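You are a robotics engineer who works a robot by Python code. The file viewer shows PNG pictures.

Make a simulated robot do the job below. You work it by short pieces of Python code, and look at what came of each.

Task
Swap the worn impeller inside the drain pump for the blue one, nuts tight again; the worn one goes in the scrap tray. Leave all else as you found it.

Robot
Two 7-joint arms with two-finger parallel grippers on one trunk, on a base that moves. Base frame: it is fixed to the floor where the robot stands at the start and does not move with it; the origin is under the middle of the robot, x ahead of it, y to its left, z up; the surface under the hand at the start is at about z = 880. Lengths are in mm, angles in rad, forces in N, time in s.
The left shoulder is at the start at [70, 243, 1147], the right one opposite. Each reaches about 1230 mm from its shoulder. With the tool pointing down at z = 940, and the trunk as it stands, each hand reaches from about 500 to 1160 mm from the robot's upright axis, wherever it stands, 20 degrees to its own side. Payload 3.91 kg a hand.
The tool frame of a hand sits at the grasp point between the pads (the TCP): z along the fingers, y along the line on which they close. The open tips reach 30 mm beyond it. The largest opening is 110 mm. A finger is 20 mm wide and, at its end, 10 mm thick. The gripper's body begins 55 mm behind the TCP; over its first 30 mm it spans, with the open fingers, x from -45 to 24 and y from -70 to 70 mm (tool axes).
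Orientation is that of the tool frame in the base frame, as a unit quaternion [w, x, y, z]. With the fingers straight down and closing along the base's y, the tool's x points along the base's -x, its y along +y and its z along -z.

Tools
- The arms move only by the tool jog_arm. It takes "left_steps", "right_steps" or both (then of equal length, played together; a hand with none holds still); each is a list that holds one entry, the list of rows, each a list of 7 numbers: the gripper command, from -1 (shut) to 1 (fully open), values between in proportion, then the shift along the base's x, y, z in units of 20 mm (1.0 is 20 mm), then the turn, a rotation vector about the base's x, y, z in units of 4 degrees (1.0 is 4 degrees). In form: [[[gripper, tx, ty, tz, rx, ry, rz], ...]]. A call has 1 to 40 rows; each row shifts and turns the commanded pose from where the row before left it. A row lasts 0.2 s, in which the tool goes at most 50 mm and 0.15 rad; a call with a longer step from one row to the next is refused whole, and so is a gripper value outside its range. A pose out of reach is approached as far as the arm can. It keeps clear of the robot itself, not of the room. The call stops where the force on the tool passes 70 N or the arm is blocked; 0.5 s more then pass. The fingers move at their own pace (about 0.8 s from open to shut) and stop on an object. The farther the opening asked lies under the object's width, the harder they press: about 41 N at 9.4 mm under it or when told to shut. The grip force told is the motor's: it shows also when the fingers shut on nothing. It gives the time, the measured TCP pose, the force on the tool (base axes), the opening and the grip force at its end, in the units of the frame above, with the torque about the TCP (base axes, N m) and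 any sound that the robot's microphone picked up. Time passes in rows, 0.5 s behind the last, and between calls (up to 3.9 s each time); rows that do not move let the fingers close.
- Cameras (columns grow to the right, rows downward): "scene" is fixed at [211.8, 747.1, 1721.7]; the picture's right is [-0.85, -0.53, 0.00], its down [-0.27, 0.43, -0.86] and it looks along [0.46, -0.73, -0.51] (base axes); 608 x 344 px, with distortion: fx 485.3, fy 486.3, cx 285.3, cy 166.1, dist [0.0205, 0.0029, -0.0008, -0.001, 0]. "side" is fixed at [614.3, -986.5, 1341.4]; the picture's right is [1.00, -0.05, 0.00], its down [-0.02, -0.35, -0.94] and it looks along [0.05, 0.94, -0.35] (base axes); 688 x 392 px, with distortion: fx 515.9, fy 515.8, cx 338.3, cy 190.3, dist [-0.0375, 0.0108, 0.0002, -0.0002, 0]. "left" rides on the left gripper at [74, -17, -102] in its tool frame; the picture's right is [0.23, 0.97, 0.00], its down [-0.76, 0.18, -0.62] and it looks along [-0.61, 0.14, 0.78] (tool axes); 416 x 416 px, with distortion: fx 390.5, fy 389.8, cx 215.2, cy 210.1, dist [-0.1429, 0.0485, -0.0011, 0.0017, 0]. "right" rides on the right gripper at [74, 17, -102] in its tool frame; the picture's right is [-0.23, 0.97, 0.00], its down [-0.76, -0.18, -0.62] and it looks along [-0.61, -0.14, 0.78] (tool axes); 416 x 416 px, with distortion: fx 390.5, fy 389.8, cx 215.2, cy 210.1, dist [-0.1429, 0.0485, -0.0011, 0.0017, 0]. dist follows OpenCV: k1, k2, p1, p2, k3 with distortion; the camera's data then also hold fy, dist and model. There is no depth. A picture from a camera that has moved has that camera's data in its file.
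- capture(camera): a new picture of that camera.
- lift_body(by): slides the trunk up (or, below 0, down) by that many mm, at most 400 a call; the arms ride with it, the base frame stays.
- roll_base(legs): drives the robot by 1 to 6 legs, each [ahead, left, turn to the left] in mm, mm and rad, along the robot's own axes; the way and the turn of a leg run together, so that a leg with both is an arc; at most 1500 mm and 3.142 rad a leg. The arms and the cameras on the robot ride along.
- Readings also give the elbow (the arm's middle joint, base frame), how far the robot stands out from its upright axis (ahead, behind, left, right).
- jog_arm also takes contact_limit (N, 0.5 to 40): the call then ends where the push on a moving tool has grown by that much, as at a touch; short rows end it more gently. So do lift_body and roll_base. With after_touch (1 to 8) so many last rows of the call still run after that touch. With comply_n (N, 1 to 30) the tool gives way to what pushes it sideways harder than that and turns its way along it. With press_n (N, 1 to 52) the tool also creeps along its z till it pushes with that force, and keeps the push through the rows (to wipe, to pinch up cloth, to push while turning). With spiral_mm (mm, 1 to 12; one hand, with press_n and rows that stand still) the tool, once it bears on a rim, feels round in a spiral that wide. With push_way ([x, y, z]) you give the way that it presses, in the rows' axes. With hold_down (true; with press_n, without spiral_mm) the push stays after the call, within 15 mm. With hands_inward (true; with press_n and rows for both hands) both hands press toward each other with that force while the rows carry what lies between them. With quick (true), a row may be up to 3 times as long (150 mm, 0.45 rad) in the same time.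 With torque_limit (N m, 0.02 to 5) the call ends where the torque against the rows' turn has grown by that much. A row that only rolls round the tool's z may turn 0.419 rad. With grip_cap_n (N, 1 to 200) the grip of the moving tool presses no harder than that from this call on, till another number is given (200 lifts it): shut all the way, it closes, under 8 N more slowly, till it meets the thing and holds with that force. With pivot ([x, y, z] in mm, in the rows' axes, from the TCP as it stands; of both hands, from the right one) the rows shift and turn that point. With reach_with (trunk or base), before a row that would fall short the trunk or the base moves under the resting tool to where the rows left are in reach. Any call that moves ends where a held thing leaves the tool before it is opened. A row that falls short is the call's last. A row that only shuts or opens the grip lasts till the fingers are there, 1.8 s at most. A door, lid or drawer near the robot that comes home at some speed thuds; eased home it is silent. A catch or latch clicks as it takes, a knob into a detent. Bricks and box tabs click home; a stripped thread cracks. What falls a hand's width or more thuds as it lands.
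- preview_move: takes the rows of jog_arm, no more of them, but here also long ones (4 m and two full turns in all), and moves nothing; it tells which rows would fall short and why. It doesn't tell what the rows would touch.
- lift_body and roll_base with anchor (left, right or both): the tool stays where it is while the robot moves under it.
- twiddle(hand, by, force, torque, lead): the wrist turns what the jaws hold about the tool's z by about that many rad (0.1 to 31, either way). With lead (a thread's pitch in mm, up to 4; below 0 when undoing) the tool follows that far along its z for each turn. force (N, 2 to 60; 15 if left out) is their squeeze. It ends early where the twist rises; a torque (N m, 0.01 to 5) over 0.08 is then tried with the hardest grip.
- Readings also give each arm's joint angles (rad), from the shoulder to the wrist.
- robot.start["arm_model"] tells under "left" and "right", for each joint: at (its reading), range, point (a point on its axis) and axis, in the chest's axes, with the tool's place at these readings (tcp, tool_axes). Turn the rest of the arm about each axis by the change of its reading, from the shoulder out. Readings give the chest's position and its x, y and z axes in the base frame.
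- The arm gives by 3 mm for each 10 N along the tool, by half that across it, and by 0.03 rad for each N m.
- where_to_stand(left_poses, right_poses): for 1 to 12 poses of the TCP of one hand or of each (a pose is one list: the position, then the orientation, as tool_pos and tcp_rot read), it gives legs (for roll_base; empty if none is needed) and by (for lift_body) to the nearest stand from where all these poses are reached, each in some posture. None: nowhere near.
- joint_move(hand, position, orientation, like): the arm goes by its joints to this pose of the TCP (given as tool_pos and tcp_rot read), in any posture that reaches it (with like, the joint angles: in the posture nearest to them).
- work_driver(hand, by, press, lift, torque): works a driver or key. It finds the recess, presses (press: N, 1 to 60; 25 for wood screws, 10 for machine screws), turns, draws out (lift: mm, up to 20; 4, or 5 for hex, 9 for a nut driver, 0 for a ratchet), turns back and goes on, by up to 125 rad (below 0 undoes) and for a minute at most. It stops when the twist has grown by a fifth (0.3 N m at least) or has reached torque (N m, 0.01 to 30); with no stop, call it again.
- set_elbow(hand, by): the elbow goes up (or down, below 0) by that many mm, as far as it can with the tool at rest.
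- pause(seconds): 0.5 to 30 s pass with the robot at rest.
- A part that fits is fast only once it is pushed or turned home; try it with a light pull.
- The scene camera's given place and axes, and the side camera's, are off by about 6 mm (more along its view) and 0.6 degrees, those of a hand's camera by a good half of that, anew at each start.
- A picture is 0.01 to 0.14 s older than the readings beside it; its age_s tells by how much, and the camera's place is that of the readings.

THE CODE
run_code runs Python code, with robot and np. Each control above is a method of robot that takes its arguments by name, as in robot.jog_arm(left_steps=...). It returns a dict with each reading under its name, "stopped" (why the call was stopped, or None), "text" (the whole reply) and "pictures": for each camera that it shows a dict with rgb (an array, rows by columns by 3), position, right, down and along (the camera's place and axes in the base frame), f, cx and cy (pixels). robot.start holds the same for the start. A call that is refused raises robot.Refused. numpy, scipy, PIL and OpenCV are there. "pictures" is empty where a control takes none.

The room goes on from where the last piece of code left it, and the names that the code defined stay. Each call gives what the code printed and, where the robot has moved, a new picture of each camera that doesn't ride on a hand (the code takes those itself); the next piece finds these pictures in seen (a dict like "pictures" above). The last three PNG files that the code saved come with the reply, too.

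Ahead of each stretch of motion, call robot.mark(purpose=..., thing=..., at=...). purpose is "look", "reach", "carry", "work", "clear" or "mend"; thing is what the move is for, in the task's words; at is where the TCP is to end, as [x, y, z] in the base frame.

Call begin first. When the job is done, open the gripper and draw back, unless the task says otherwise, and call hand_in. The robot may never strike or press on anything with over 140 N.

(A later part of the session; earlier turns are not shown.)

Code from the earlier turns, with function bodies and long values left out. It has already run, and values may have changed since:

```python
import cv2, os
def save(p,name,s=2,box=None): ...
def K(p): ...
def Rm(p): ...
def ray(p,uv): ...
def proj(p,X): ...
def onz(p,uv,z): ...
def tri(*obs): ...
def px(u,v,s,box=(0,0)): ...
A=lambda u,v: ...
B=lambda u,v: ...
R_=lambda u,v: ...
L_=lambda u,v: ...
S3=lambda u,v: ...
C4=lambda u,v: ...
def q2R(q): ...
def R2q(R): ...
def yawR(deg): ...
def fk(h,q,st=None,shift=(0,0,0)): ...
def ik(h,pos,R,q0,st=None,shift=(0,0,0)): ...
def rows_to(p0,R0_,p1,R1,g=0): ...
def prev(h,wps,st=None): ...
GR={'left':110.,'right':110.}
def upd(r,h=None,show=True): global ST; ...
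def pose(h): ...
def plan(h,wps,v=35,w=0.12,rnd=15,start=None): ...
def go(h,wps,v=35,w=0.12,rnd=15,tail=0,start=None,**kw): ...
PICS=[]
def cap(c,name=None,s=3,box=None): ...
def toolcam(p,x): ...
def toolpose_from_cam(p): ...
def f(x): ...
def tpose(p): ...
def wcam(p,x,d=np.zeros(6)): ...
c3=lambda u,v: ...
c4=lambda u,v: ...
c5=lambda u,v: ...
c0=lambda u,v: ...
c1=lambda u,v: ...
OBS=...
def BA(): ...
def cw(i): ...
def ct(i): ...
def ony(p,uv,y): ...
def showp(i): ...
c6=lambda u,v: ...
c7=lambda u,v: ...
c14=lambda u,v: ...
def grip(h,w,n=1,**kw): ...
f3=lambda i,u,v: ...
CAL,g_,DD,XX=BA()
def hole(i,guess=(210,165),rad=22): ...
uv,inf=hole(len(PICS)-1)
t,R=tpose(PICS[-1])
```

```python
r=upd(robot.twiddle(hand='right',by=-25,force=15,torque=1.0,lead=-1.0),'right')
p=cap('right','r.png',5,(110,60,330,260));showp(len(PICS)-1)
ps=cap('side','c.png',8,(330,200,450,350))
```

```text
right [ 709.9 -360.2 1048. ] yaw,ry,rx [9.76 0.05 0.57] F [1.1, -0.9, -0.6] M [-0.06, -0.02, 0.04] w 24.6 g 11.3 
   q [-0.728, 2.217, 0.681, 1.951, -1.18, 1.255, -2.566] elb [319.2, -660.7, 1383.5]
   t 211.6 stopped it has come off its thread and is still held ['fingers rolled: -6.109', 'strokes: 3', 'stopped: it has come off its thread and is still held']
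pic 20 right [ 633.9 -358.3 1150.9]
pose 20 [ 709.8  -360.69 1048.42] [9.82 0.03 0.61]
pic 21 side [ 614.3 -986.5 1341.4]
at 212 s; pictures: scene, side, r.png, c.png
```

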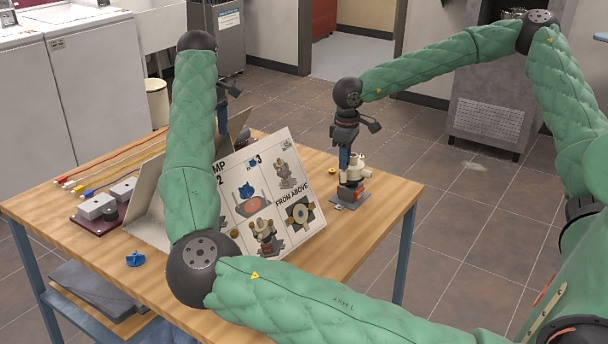

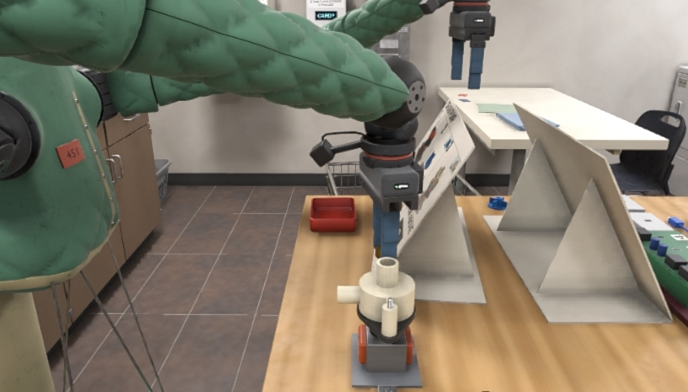

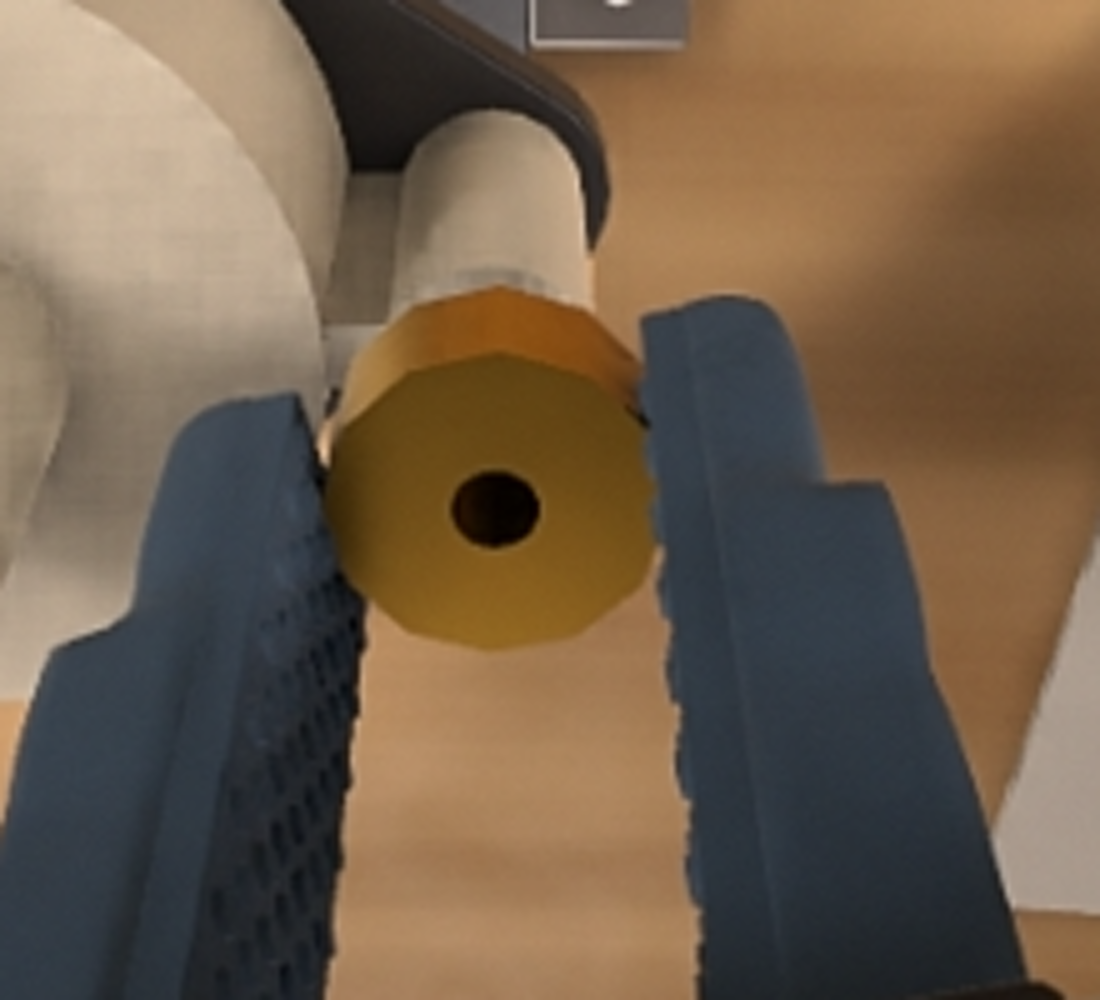

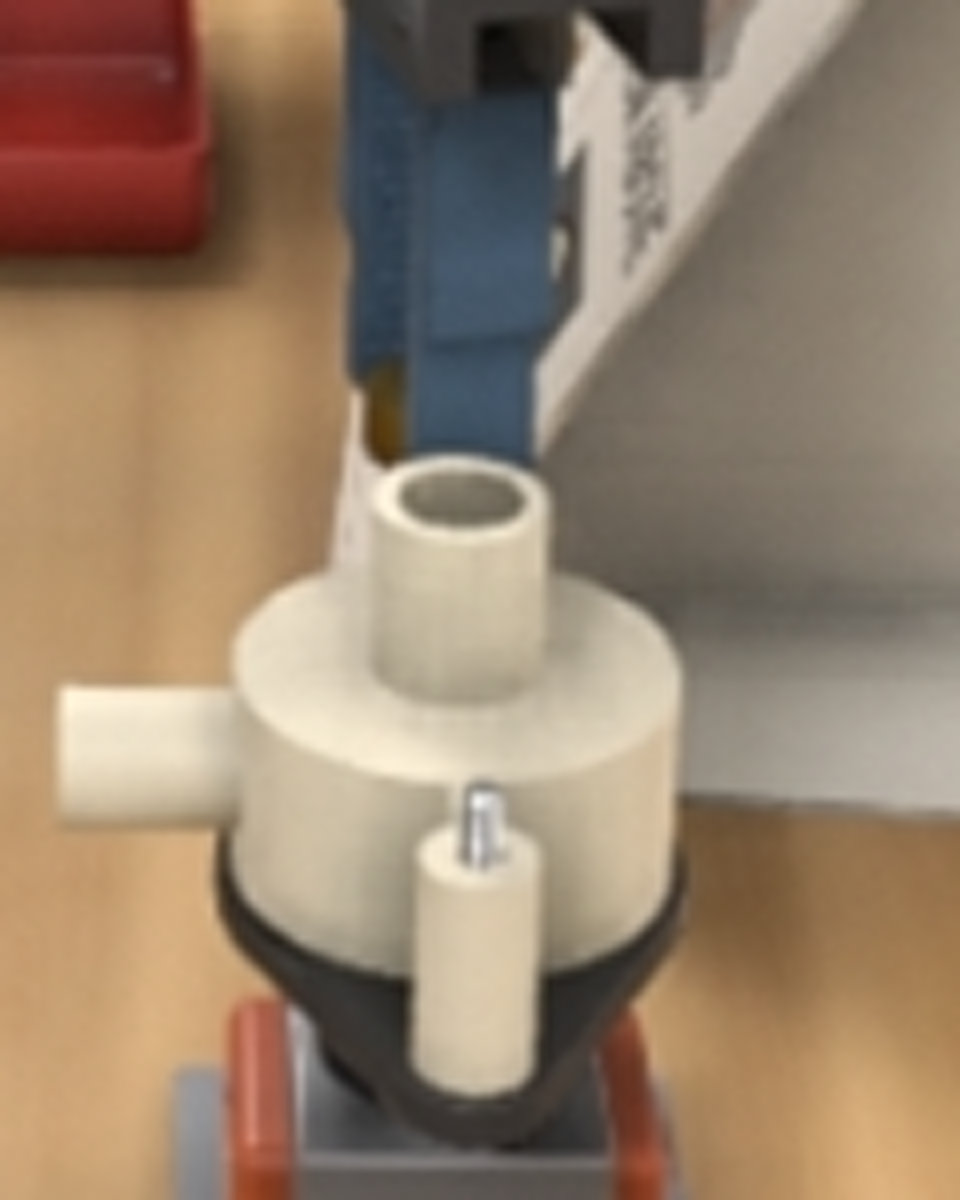

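```python
GR['right']=20
robot.mark(purpose='carry',thing='far nut to the table',at=[840,-450,917])
t,R=tpose(PICS[20])
r=go('right',[(t+[0,0,34],R),([800,-405,1075],yawR(-60)),([840,-450,990],yawR(-92)),([840,-450,922],yawR(-92))],v=30,w=0.14,rnd=10,start=(t,R))
r=upd(robot.jog_arm(right_steps=[[[20/55-1,0,0,-0.1,0,0,0]]*6],contact_limit=3),'right')
p=cap('right','r.png',5,(110,60,330,260));showp(len(PICS)-1)
ps=cap('side','c.png',6,(330,220,560,392))
```

```text
right [ 838.2 -448.8  923. ] yaw,ry,rx [-91.94   0.08  -0.08] F [0.5, 0.3, -0.1] M [0.03, 0.0, -0.01] w 24.5 g 19.8 
   q [-0.899, 2.428, 0.431, 1.585, -0.993, 0.984, -1.133] elb [418.4, -585.3, 1383.3]
   t 215.9 stopped None ["right joints allow a turn about the tool's z of: [4.189, -1.92]"]
right [ 839.9 -449.1  919.4] yaw,ry,rx [-91.94   0.08   0.08] F [0.4, -0.4, 0.6] M [-0.04, 0.03, -0.03] w 24.5 g 19.5 
   q [-0.908, 2.429, 0.431, 1.581, -0.993, 0.979, -1.134] elb [421.1, -584.9, 1379.0]
   t 217.3 stopped stopped in row 4 (right hand): the force on the tool changed by as much as was asked; the commanded pose now lies on the row's line, as far along as the tool got ["right joints allow a turn about the tool's z of: [4.189, -1.92]", "stopped in row 4 (right hand): the force on the tool changed by as much as was asked; the commanded pose now lies on the row's line, as far along as the tool got"]
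pic 22 right [ 860.4 -376.2 1022.5]
pose 22 [ 840.28 -449.45  920.05] [-91.9    0.14  -0.01]
pic 23 side [ 614.3 -986.5 1341.4]
at 217 s; pictures: scene, side, r.png, c.png
```

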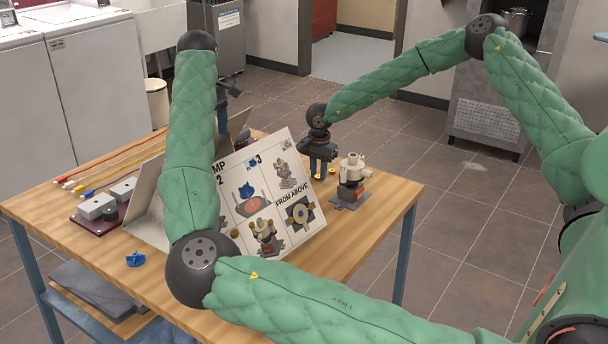

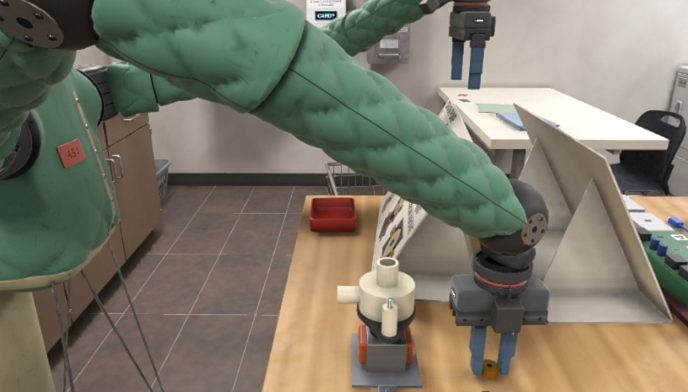

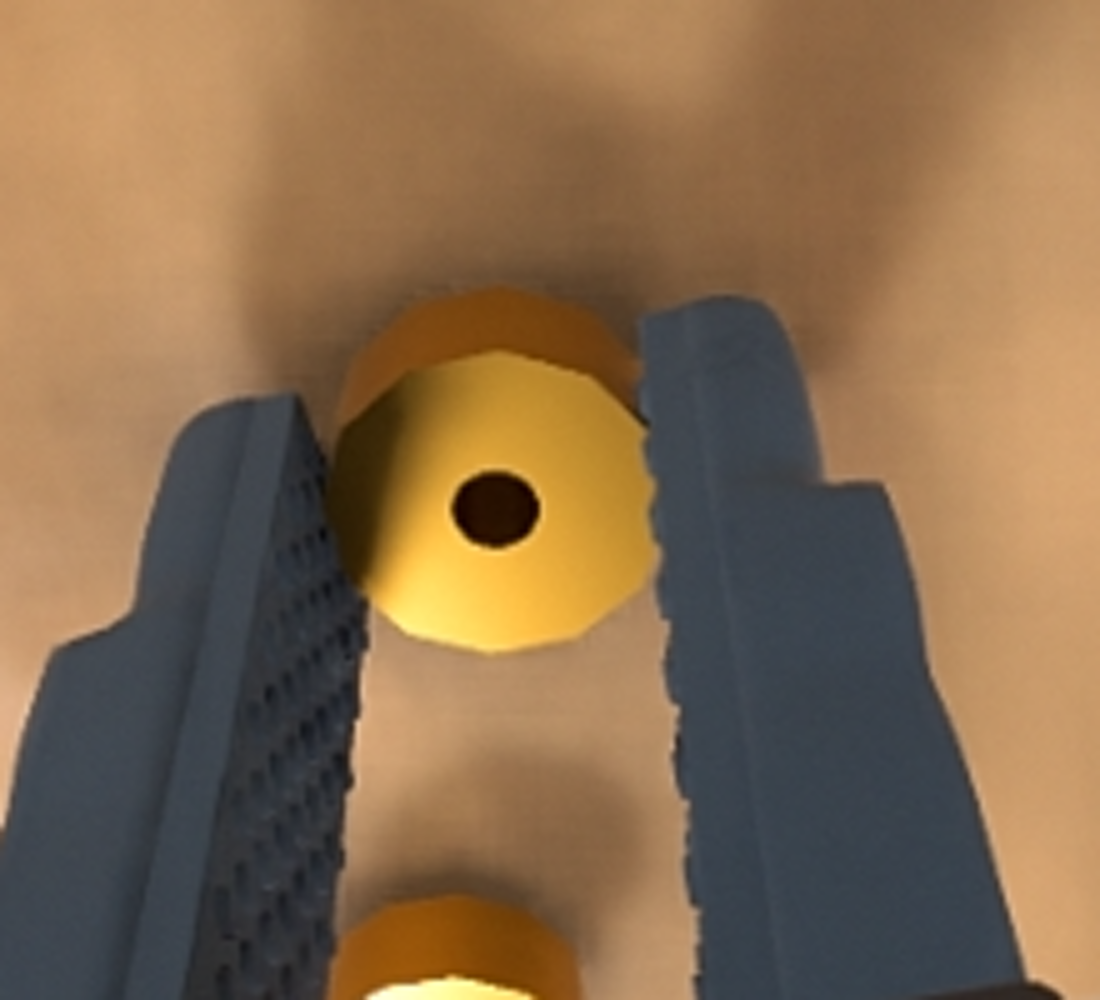

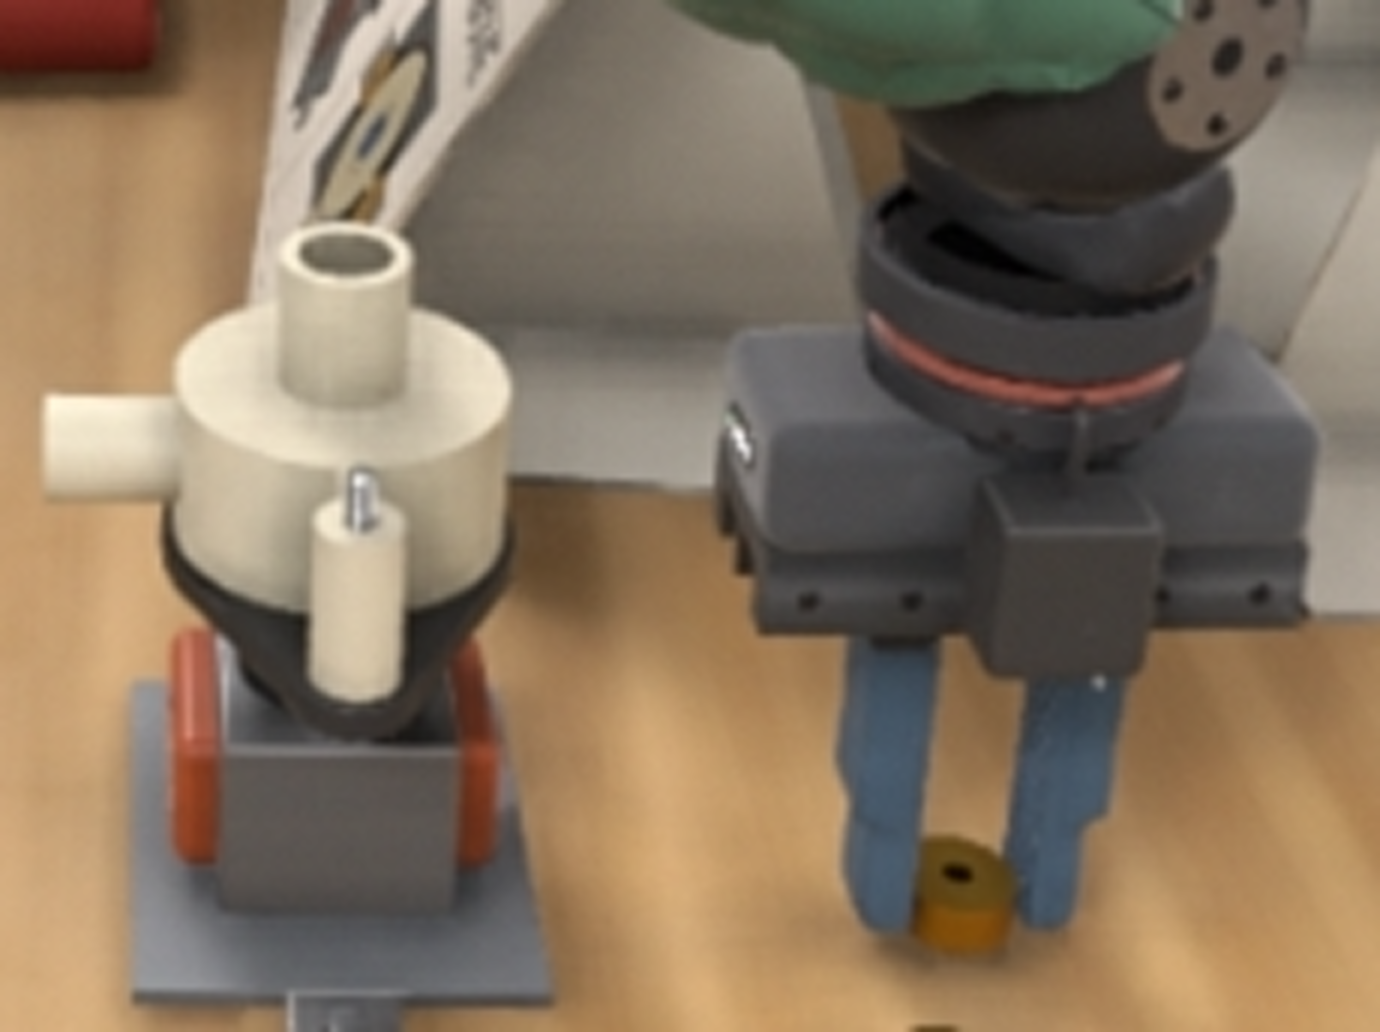

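```python
t,R=tpose(PICS[22]);N2=t+R.apply([0.5,0.1,22.5]);print('nut2',N2)
robot.mark(purpose='clear',thing='far nut, set down',at=[840,-450,960])
grip('right',38)
robot.mark(purpose='reach',thing='pump housing, by its inlet tube',at=[706,-411,1037])
r=go('right',[([840,-449.5,965],yawR(-92),40),([825,-445,1050],yawR(-70),42),([770,-430,1092],yawR(-40),44),([706,-411,1092],yawR(-6)),([706,-411,1072],yawR(-4))],v=32,w=0.14,rnd=12,start=(t,R))
p=cap('right','r.png',3);showp(len(PICS)-1)
```

```text
nut2 [ 840.34 -448.96  897.55]
right [ 840.  -448.8  919.2] yaw,ry,rx [-91.94   0.16   0.  ] F [-0.4, -1.0, -1.1] M [0.01, 0.02, -0.01] w 37.6 g 0.0 
   q [-0.908, 2.429, 0.433, 1.581, -0.991, 0.979, -1.136] elb [421.1, -584.9, 1379.0]
   t 218.2 stopped None ['left_mean force: [-0.06, 0.01, -0.09]', 'right_mean force: [-0.23, -0.06, 0.36]', "right joints allow a turn about the tool's z of: [4.189, -1.92]"]
right [ 703.5 -413.2 1070.6] yaw,ry,rx [-4.13 -0.35  0.1 ] F [0.1, -0.1, 0.2] M [-0.02, 0.02, -0.02] w 43.4 g 0.1 
   q [-0.634, 2.168, 0.6, 1.932, -1.173, 1.292, -2.409] elb [284.1, -676.9, 1387.9]
   t 221.9 stopped None ["right joints allow a turn about the tool's z of: [5.585, -0.524]"]
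pic 24 right [ 630.9 -389.3 1173.5]
pose 24 [ 703.79 -412.46 1071.28] [-4.13 -0.34  0.02]
at 222 s; pictures: scene, side, r.png
```

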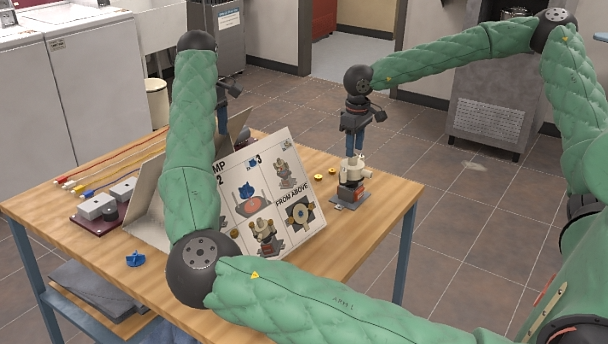

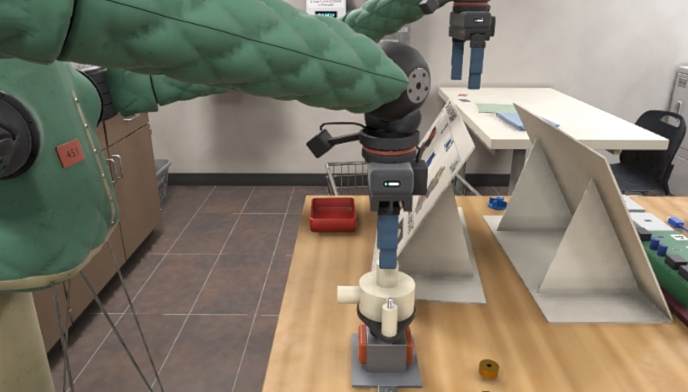

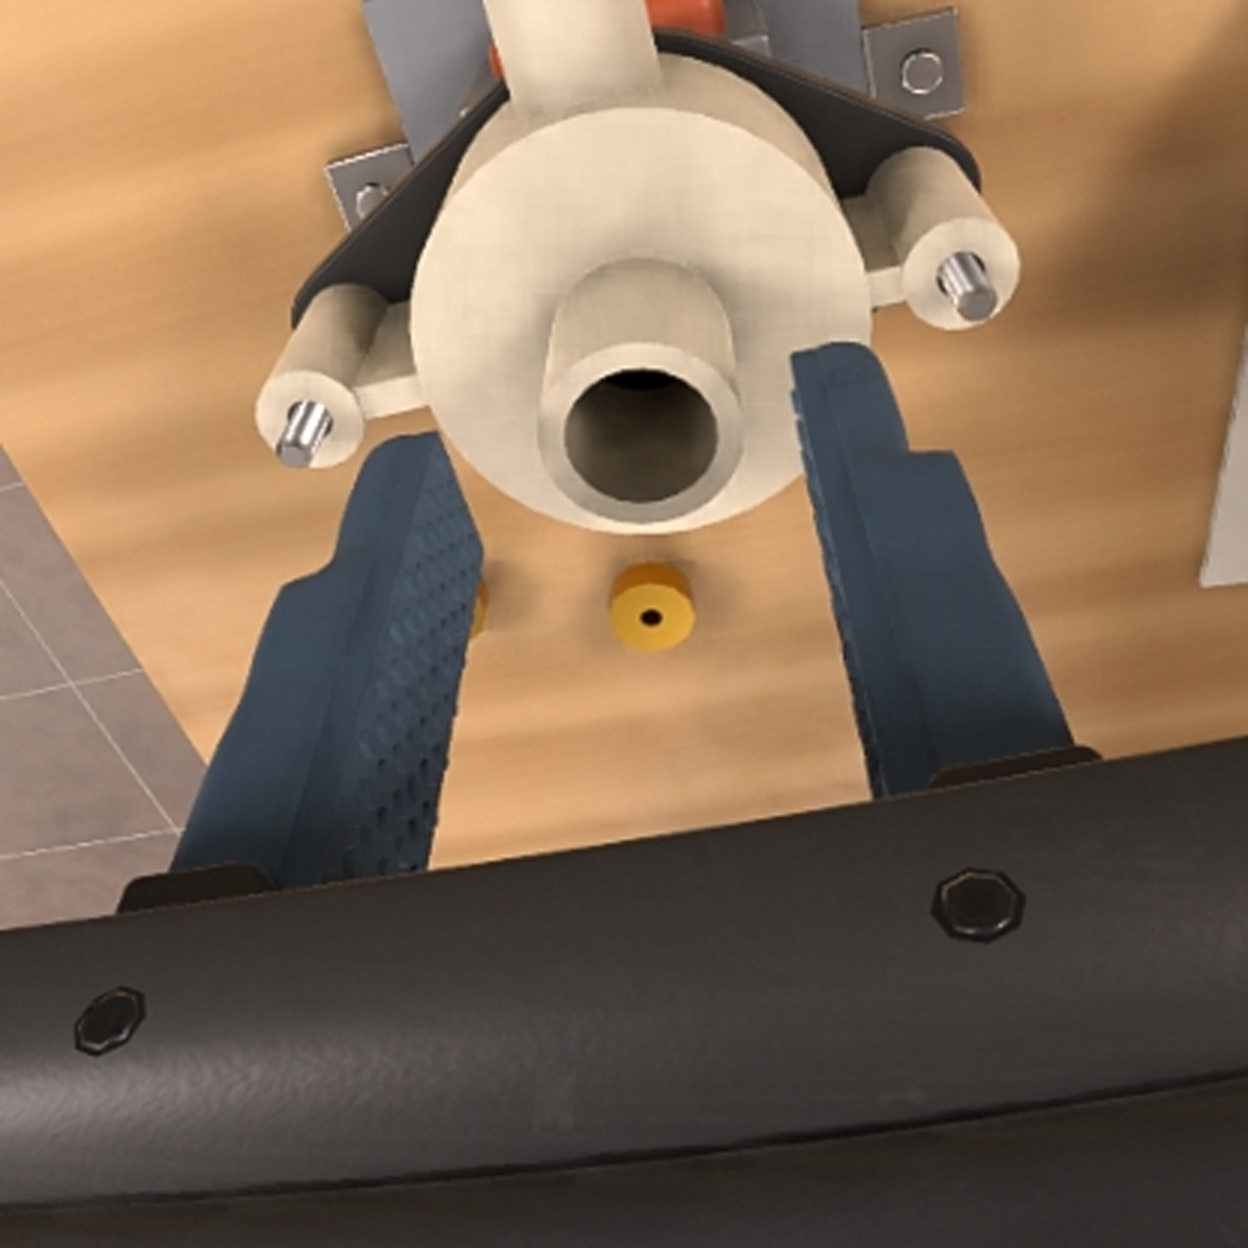

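```python
OBS['inlet'].append(f3(24,641,435))
c16=lambda u,v:(16,px(u,v,8,(330,200)))
OBS['studR']=[f3(24,293,455),c16(484,790)]
CAL,g_,DD,XX=BA()
print('studL',onz(cw(24),px(977,304,3),XX['studR'][2]),'nut2',onz(cw(24),px(651,617,3),897))
t,R=tpose(PICS[24]);t=t+DD[24][:3]
I=XX['inlet']
r=go('right',[([I[0],I[1],1037.5],yawR(-4),39)],v=14,start=(t,R))
r=grip('right',19,n=2)
p=cap('right','r.png',3);showp(len(PICS)-1)
ps=cap('side','c.png',8,(330,200,450,350))
```

```text
right [-0.29  2.53  0.41] [-0.02 -0.05  0.14]
left [0. 0. 0.] [-0.  0. -0.]
side [ 1.43 -4.6   3.28] [0.06 0.28 0.06]
scene [-1.38  0.45  1.56] [-0.12 -0.44 -0.31]
g [9.55 0.85] res [ 0.1  -0.11 -0.37 -0.24  0.48  0.28 -0.29 -0.55  0.12  0.22 -0.11  0.15  0.51 -0.81  0.04 -0.13 -0.23  0.34 -0.2  -0.32  0.5   0.63  0.08 -0.12
  0.02 -0.09  0.18 -0.21  0.29  0.13  0.37 -0.54  0.44 -0.01 -0.75  0.05 -0.2   0.11  0.04 -0.42  0.2   0.99  0.01  0.02  0.08  0.02 -0.07  0.1
 -0.5   0.17 -0.15  0.12 -0.86  0.03 -0.03 -0.08  0.2  -0.09 -0.97 -0.51 -0.2  -0.38 -0.13 -0.01 -0.18 -0.64  1.12  0.18  0.55  0.16 -0.5   0.39
  0.29  0.27 -0.31  1.02  0.44 -0.37 -0.39  0.23  0.51 -1.07 -0.19  0.58  0.09  0.44]
nutR [ 702.05 -467.12 1017.85] +- [0.38 0.42 0.59]
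nutL [ 709.15 -361.96 1018.1 ] +- [0.47 0.61 0.94]
inlet [ 705.91 -411.35 1032.21] +- [0.42 0.42 0.6 ]
pl-- [ 657.63 -462.63  883.74] +- [0.73 0.78 1.28]
pl+- [ 746.55 -468.66  883.69] +- [0.69 0.73 1.42]
outlet [ 642.01 -406.87  984.73] +- [0.63 0.62 0.95]
tab [ 533.99 -602.56  878.25] +- [0.96 1.81 3.66]
pl-+ [ 665.14 -354.26  885.01] +- [0.84 1.02 2.25]
pl++ [ 753.84 -360.89  882.33] +- [0.8  1.2  2.85]
studR [ 702.24 -467.61 1013.78] +- [0.49 0.58 0.69]
3 [ 563.26 -480.62 1144.66] [ 0.16 -0.22  0.06]
4 [ 700.89 -468.25 1087.86] [-0.13  0.18 -0.58]
6 [ 701.04 -467.07 1037.6 ] [ 0.22 -0.08  0.77]
15 [ 709.9  -355.81 1064.95] [-0.    0.1  -0.17]
24 [ 703.55 -412.4  1071.15] [-0.24  0.06 -0.13]
studL [ 709.49 -361.61 1013.78] nut2 [ 838.3  -450.09  897.  ]
right [ 706.8 -409.9 1037.1] yaw,ry,rx [-4.24  0.23  0.01] F [-1.1, 0.8, 0.1] M [0.01, 0.05, 0.0] w 40.6 g 0.1 
   q [-0.677, 2.18, 0.586, 1.934, -1.194, 1.248, -2.398] elb [298.2, -673.5, 1382.9]
   t 223.6 stopped None ["right joints allow a turn about the tool's z of: [5.585, -0.524]"]
right [ 706.9 -410.2 1037.1] yaw,ry,rx [-4.24  0.34  0.01] F [-0.4, -1.4, 0.1] M [-0.05, 0.02, -0.03] w 27.2 g 31.9 
   q [-0.677, 2.18, 0.586, 1.932, -1.192, 1.248, -2.402] elb [301.5, -673.9, 1378.2]
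   t 224.6 stopped None ['left_mean force: [0.1, -0.1, -0.24]', 'right_mean force: [0.22, -0.24, 0.23]', "right joints allow a turn about the tool's z of: [5.585, -0.524]"]
pic 25 right [ 636.2 -387.6 1140.8]
pose 25 [ 707.57 -410.1  1037.77] [-4.19  0.32 -0.02]
pic 26 side [ 614.3 -986.5 1341.4]
at 225 s; pictures: scene, side, r.png, c.png
```

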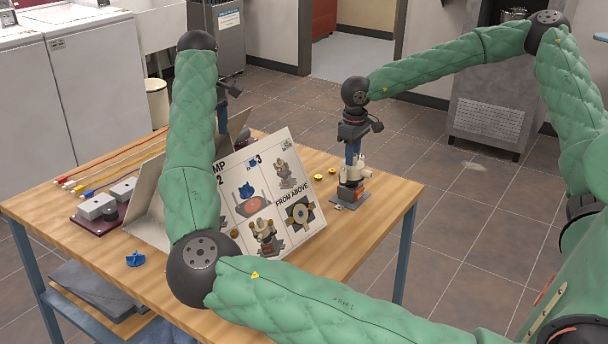

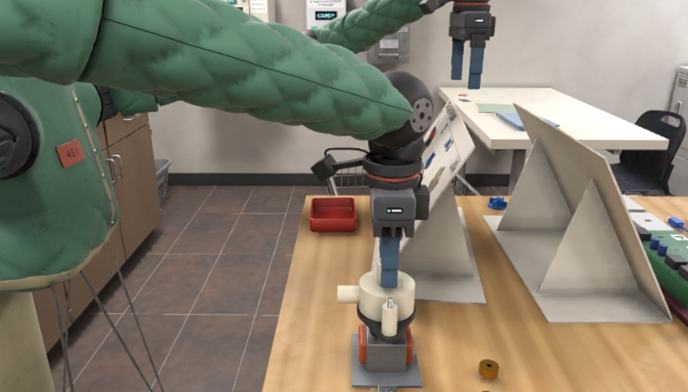

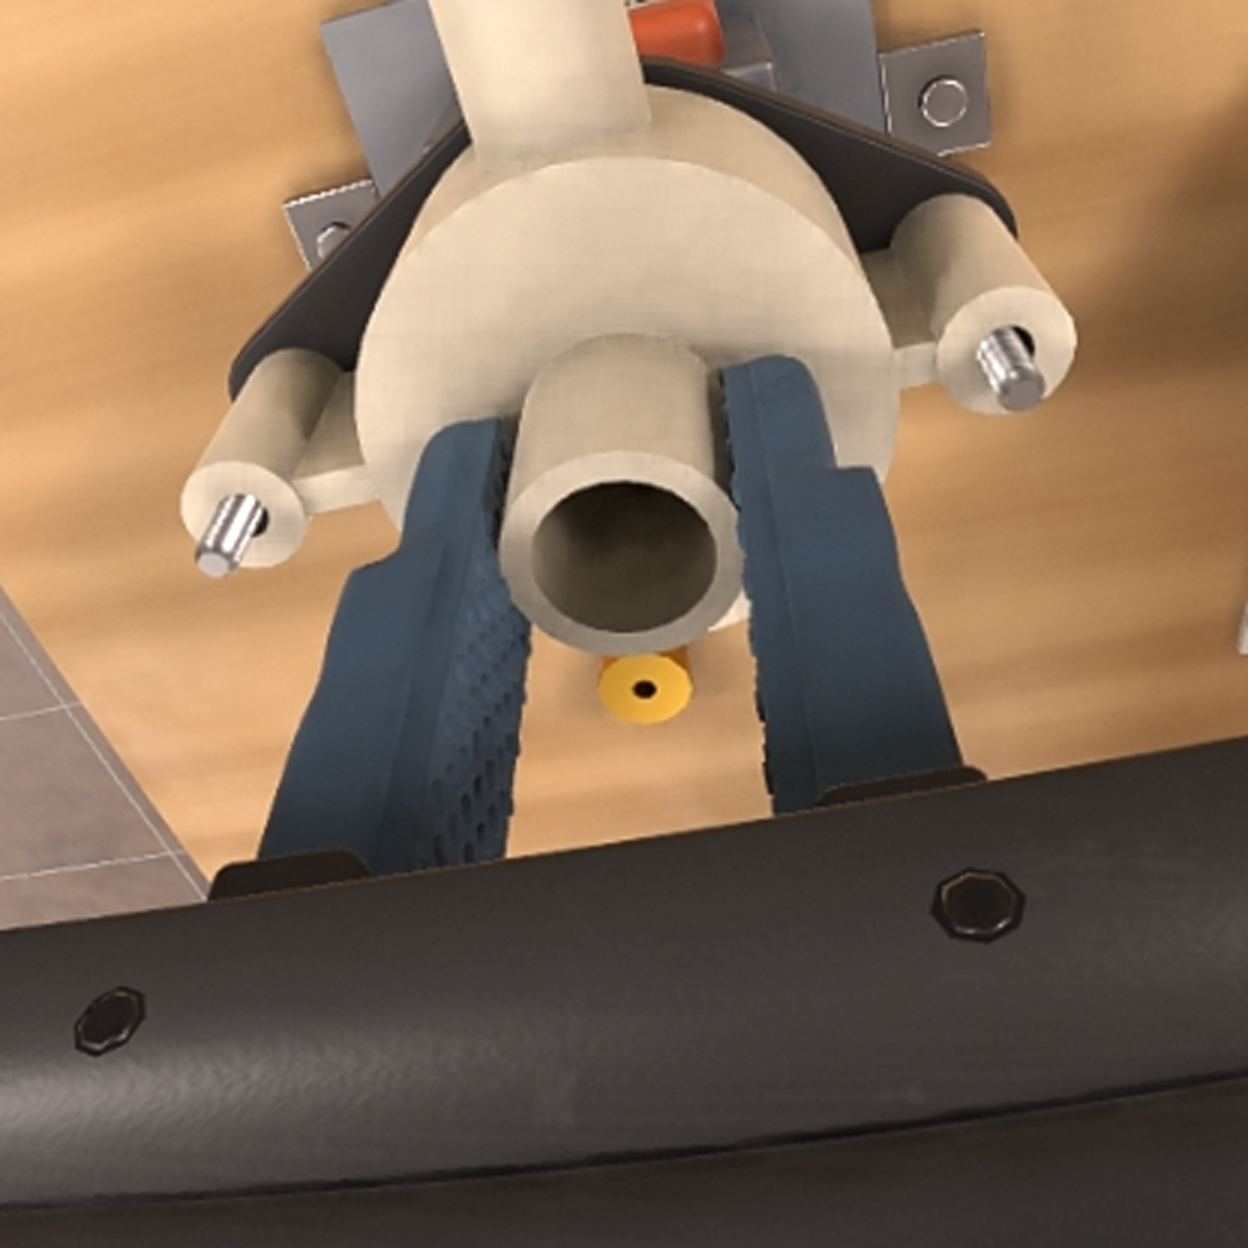

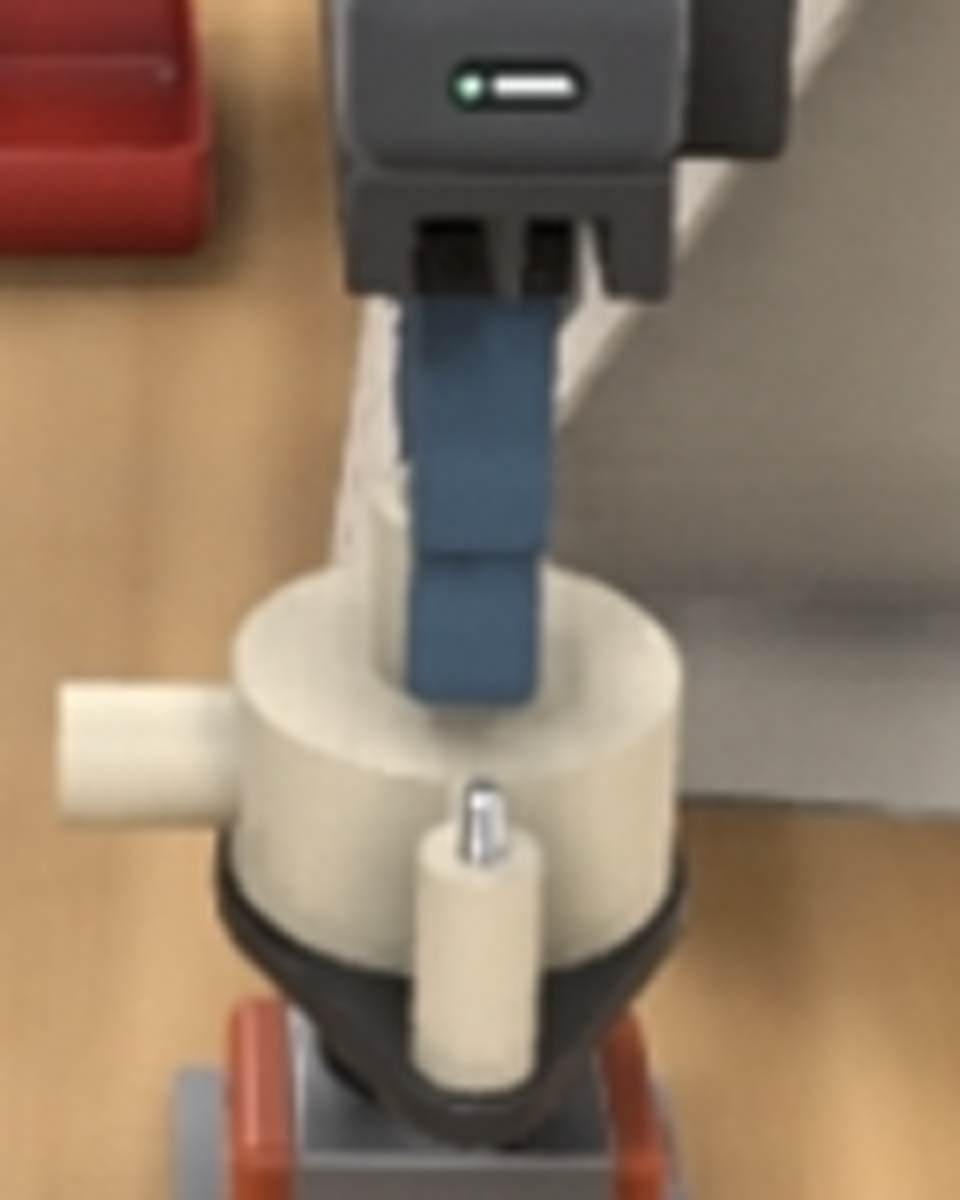

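```python
HG=tpose(PICS[25])
robot.mark(purpose='carry',thing='pump housing: off the studs and aside',at=[880,-575,1100])
t,R=HG
r=go('right',[(t+[-0.3,-0.6,8],R),(t+[-0.3,-0.6,60],R)],v=6,rnd=0,start=HG,contact_limit=15)
p=cap('right','r.png',3);showp(len(PICS)-1)
ps=cap('side','c.png',8,(330,200,450,370))
pc=cap('scene','s.png',8,(310,120,400,220))
```

```text
right [ 706.5 -411.4 1098.4] yaw,ry,rx [-4.24  0.34  0.13] F [-0.5, 0.6, -1.4] M [0.01, -0.03, 0.0] w 27.2 g 32.6 
   q [-0.606, 2.183, 0.607, 1.908, -1.131, 1.33, -2.428] elb [280.1, -673.0, 1397.6]
   t 227.9 stopped None ["right joints allow a turn about the tool's z of: [5.585, -0.524]"]
pic 27 right [ 635.6 -389.5 1200.8]
pose 27 [ 707.08 -411.69 1098.44] [-4.19  0.31  0.01]
pic 28 side [ 614.3 -986.5 1341.4]
pic 29 scene [ 211.8  747.1 1721.7]
at 228 s; pictures: scene, side, r.png, c.png, s.png
```

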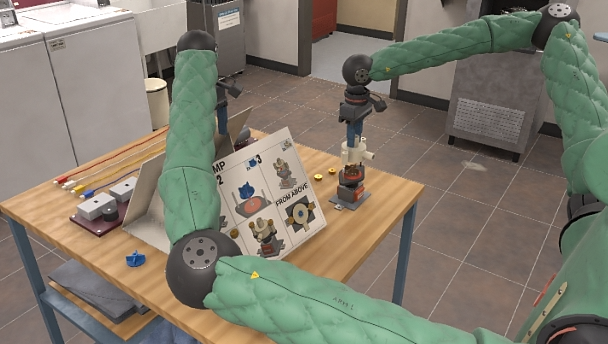

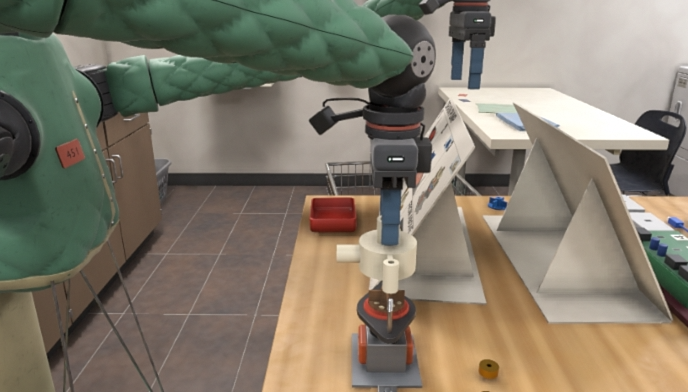

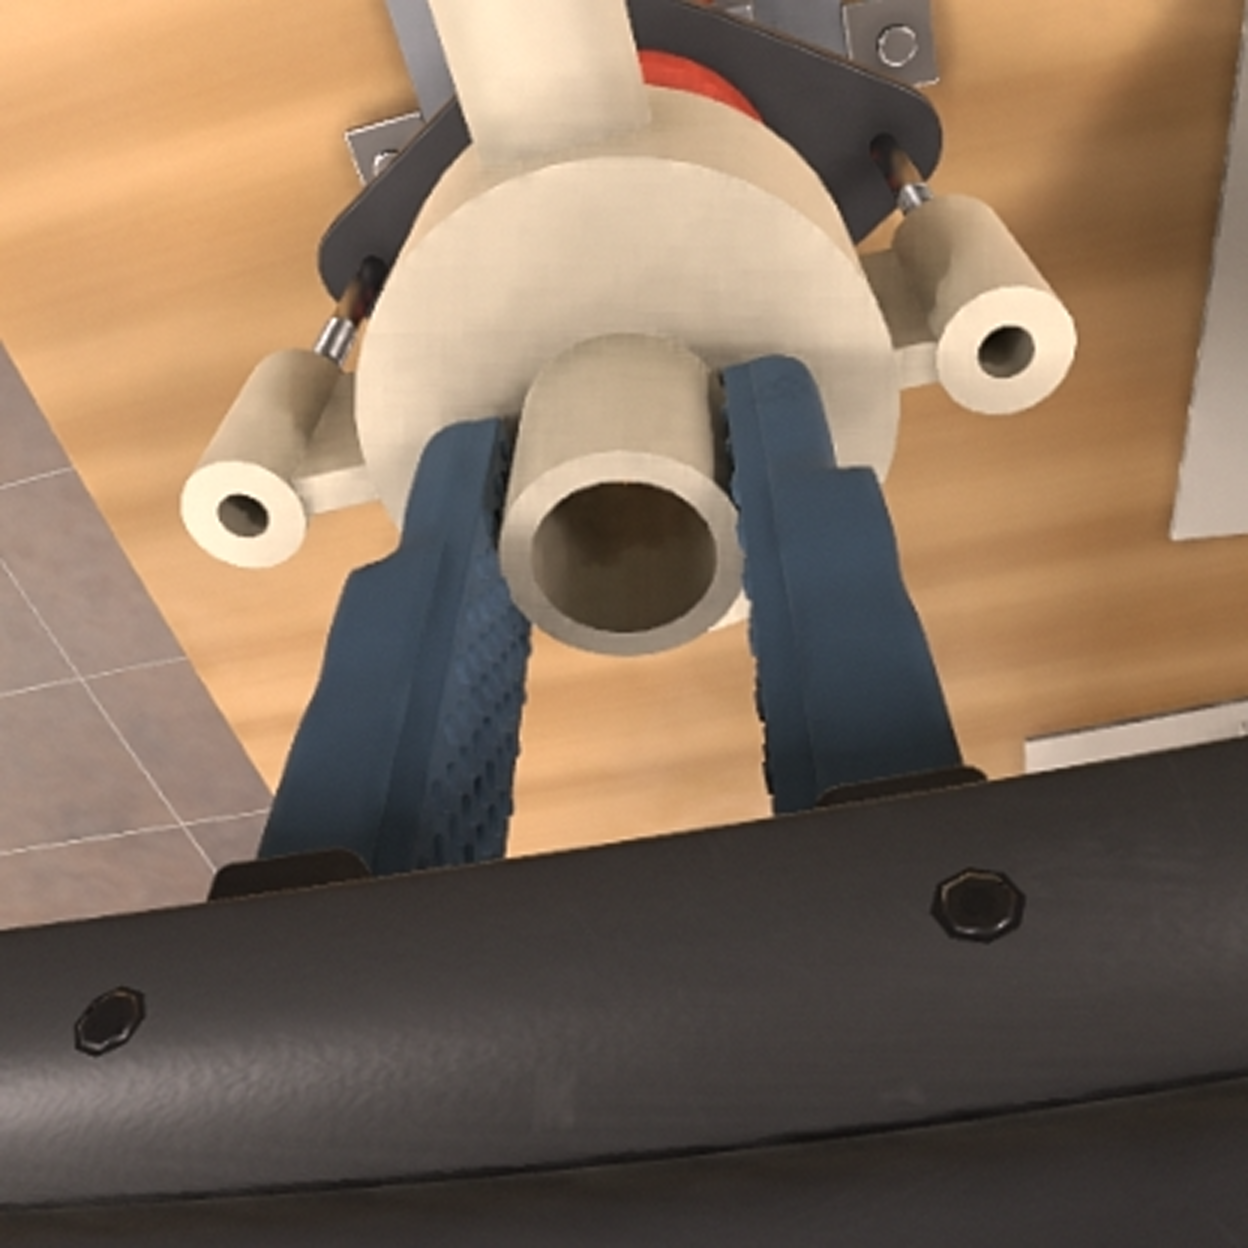

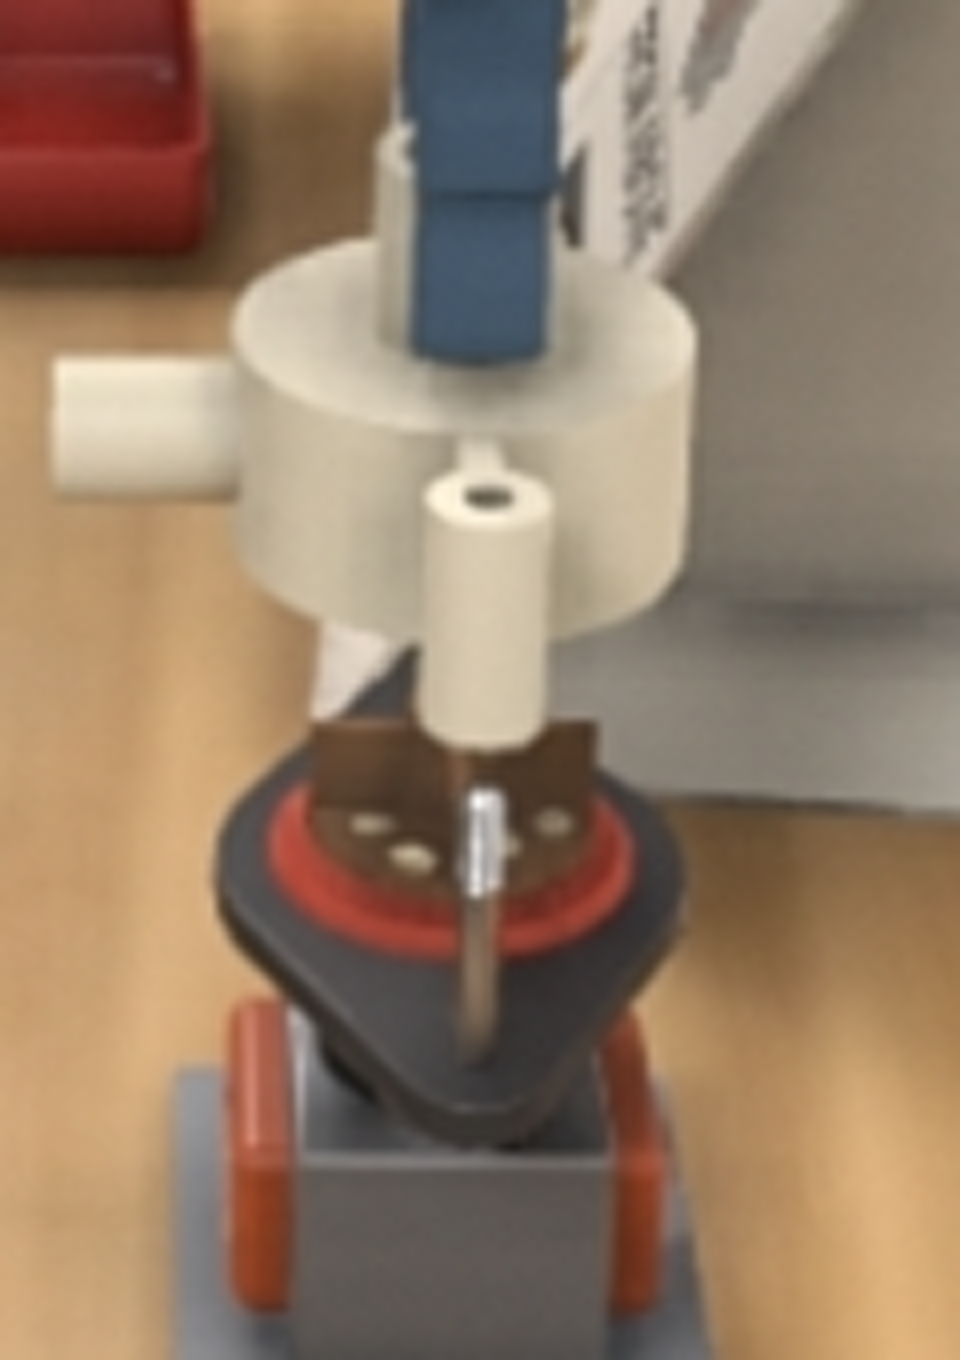

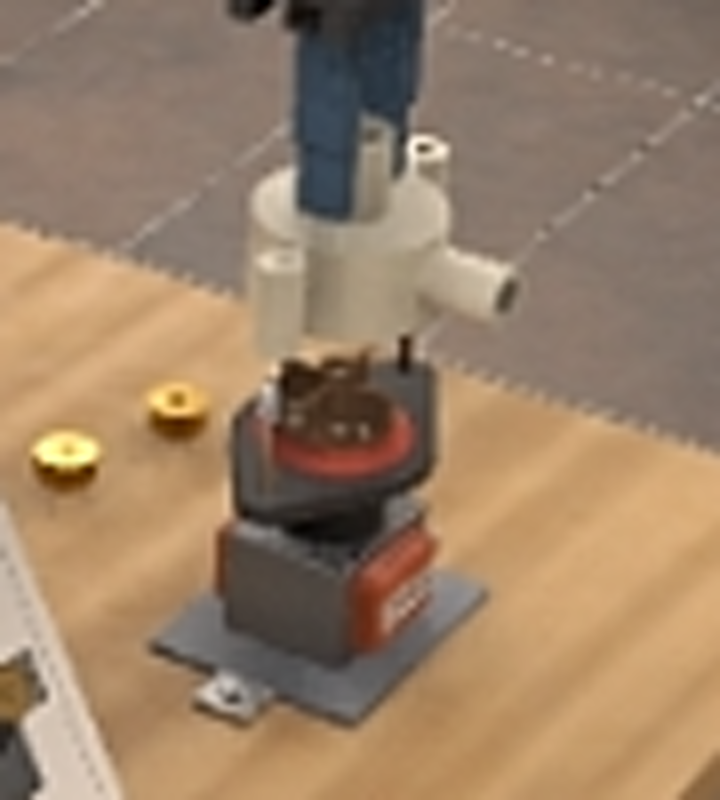

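```python
HUP=tpose(PICS[27])
Lz=lambda u,v:(2,px(u,v,10,(265,115)))
Y=np.array([onz(PICS[2],Lz(*a)[1],898) for a in [(197,465),(533,328),(298,256),(421,537)]]);print(Y,np.degrees(np.arctan2(*(Y[1]-Y[0])[[1,0]])),np.degrees(np.arctan2(*(Y[3]-Y[2])[[1,0]])))
def go2(L,Rr,dl=0,dr=0,**kw):
    (rl,gl,Yl),(rr,gr,Yr)=L,Rr
    z=lambda g:[g,0,0,0,0,0,0]
    rl=[z(GR['left']/55-1)]*dl+rl;rr=[z(GR['right']/55-1)]*dr+rr
    n=max(len(rl),len(rr));rl+=[z(rl[-1][0])]*(n-len(rl));rr+=[z(rr[-1][0])]*(n-len(rr))
    a=Yl[0,:3]+20*np.cumsum(np.array(rl)[:,1:4],0);b=Yr[0,:3]+20*np.cumsum(np.array(rr)[:,1:4],0)
    dmin=np.linalg.norm((a-b)[:,:2],axis=1).min();pv=robot.preview_move(left_steps=[rl],right_steps=[rr])['text'];print(n,dmin,pv)
    assert dmin>215 and 'every row' in pv
    r=robot.jog_arm(left_steps=[rl],right_steps=[rr],**kw);GR['left']=gl;GR['right']=gr
    return upd(r)
robot.mark(purpose='reach',thing='worn impeller (right hand holds the housing aside)',at=[706,-411,1005])
r=go2(plan('left',[([775,-190,1215],yawR(-40),85),([706,-411,1135],yawR(-94),64),([706,-411,1060],)],v=35,rnd=22),
      plan('right',[(HUP[0]+[20,-18,10],HUP[1]),([880,-575,1108],HUP[1])],v=25,start=HUP))
p=cap('left','r.png',3);showp(len(PICS)-1)
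ps=cap('side','c.png',8,(330,220,450,370))
```

```text
[[1063.52  117.14  898.  ]
 [1034.46  151.88  898.  ]
 [1031.93  119.43  898.  ]
 [1067.02  149.31  898.  ]] 129.913547552861 40.413992400770645
20 239.10667075596183 every row is in reach
left [ 703.3 -409.9 1059.9] yaw,ry,rx [-93.81   0.08  -0.08] F [0.0, 0.3, -0.4] M [0.02, -0.02, -0.02] w 63.7 g 0.1 
   q [1.689, -0.227, -1.487, 1.196, 1.649, -1.656, -0.208] elb [586.7, 87.4, 1212.4]
right [ 878.5 -575.2 1107.4] yaw,ry,rx [-4.24  0.34  0.13] F [-0.1, -0.1, -1.5] M [0.03, -0.02, 0.0] w 27.2 g 32.3 
   q [-0.857, 2.297, 0.67, 1.293, -1.051, 1.407, -2.873] elb [372.5, -631.7, 1372.3]
   t 233.1 stopped None ["left joints allow a turn about the tool's z of: [2.618, -3.142]", "right joints allow a turn about the tool's z of: [6.109, -0.175]"]
pic 30 left [ 692.1 -333.4 1161.8]
pose 30 [ 703.75 -409.24 1059.93] [-93.82   0.02  -0.1 ]
pic 31 side [ 614.3 -986.5 1341.4]
at 233 s; pictures: scene, side, r.png, c.png
```

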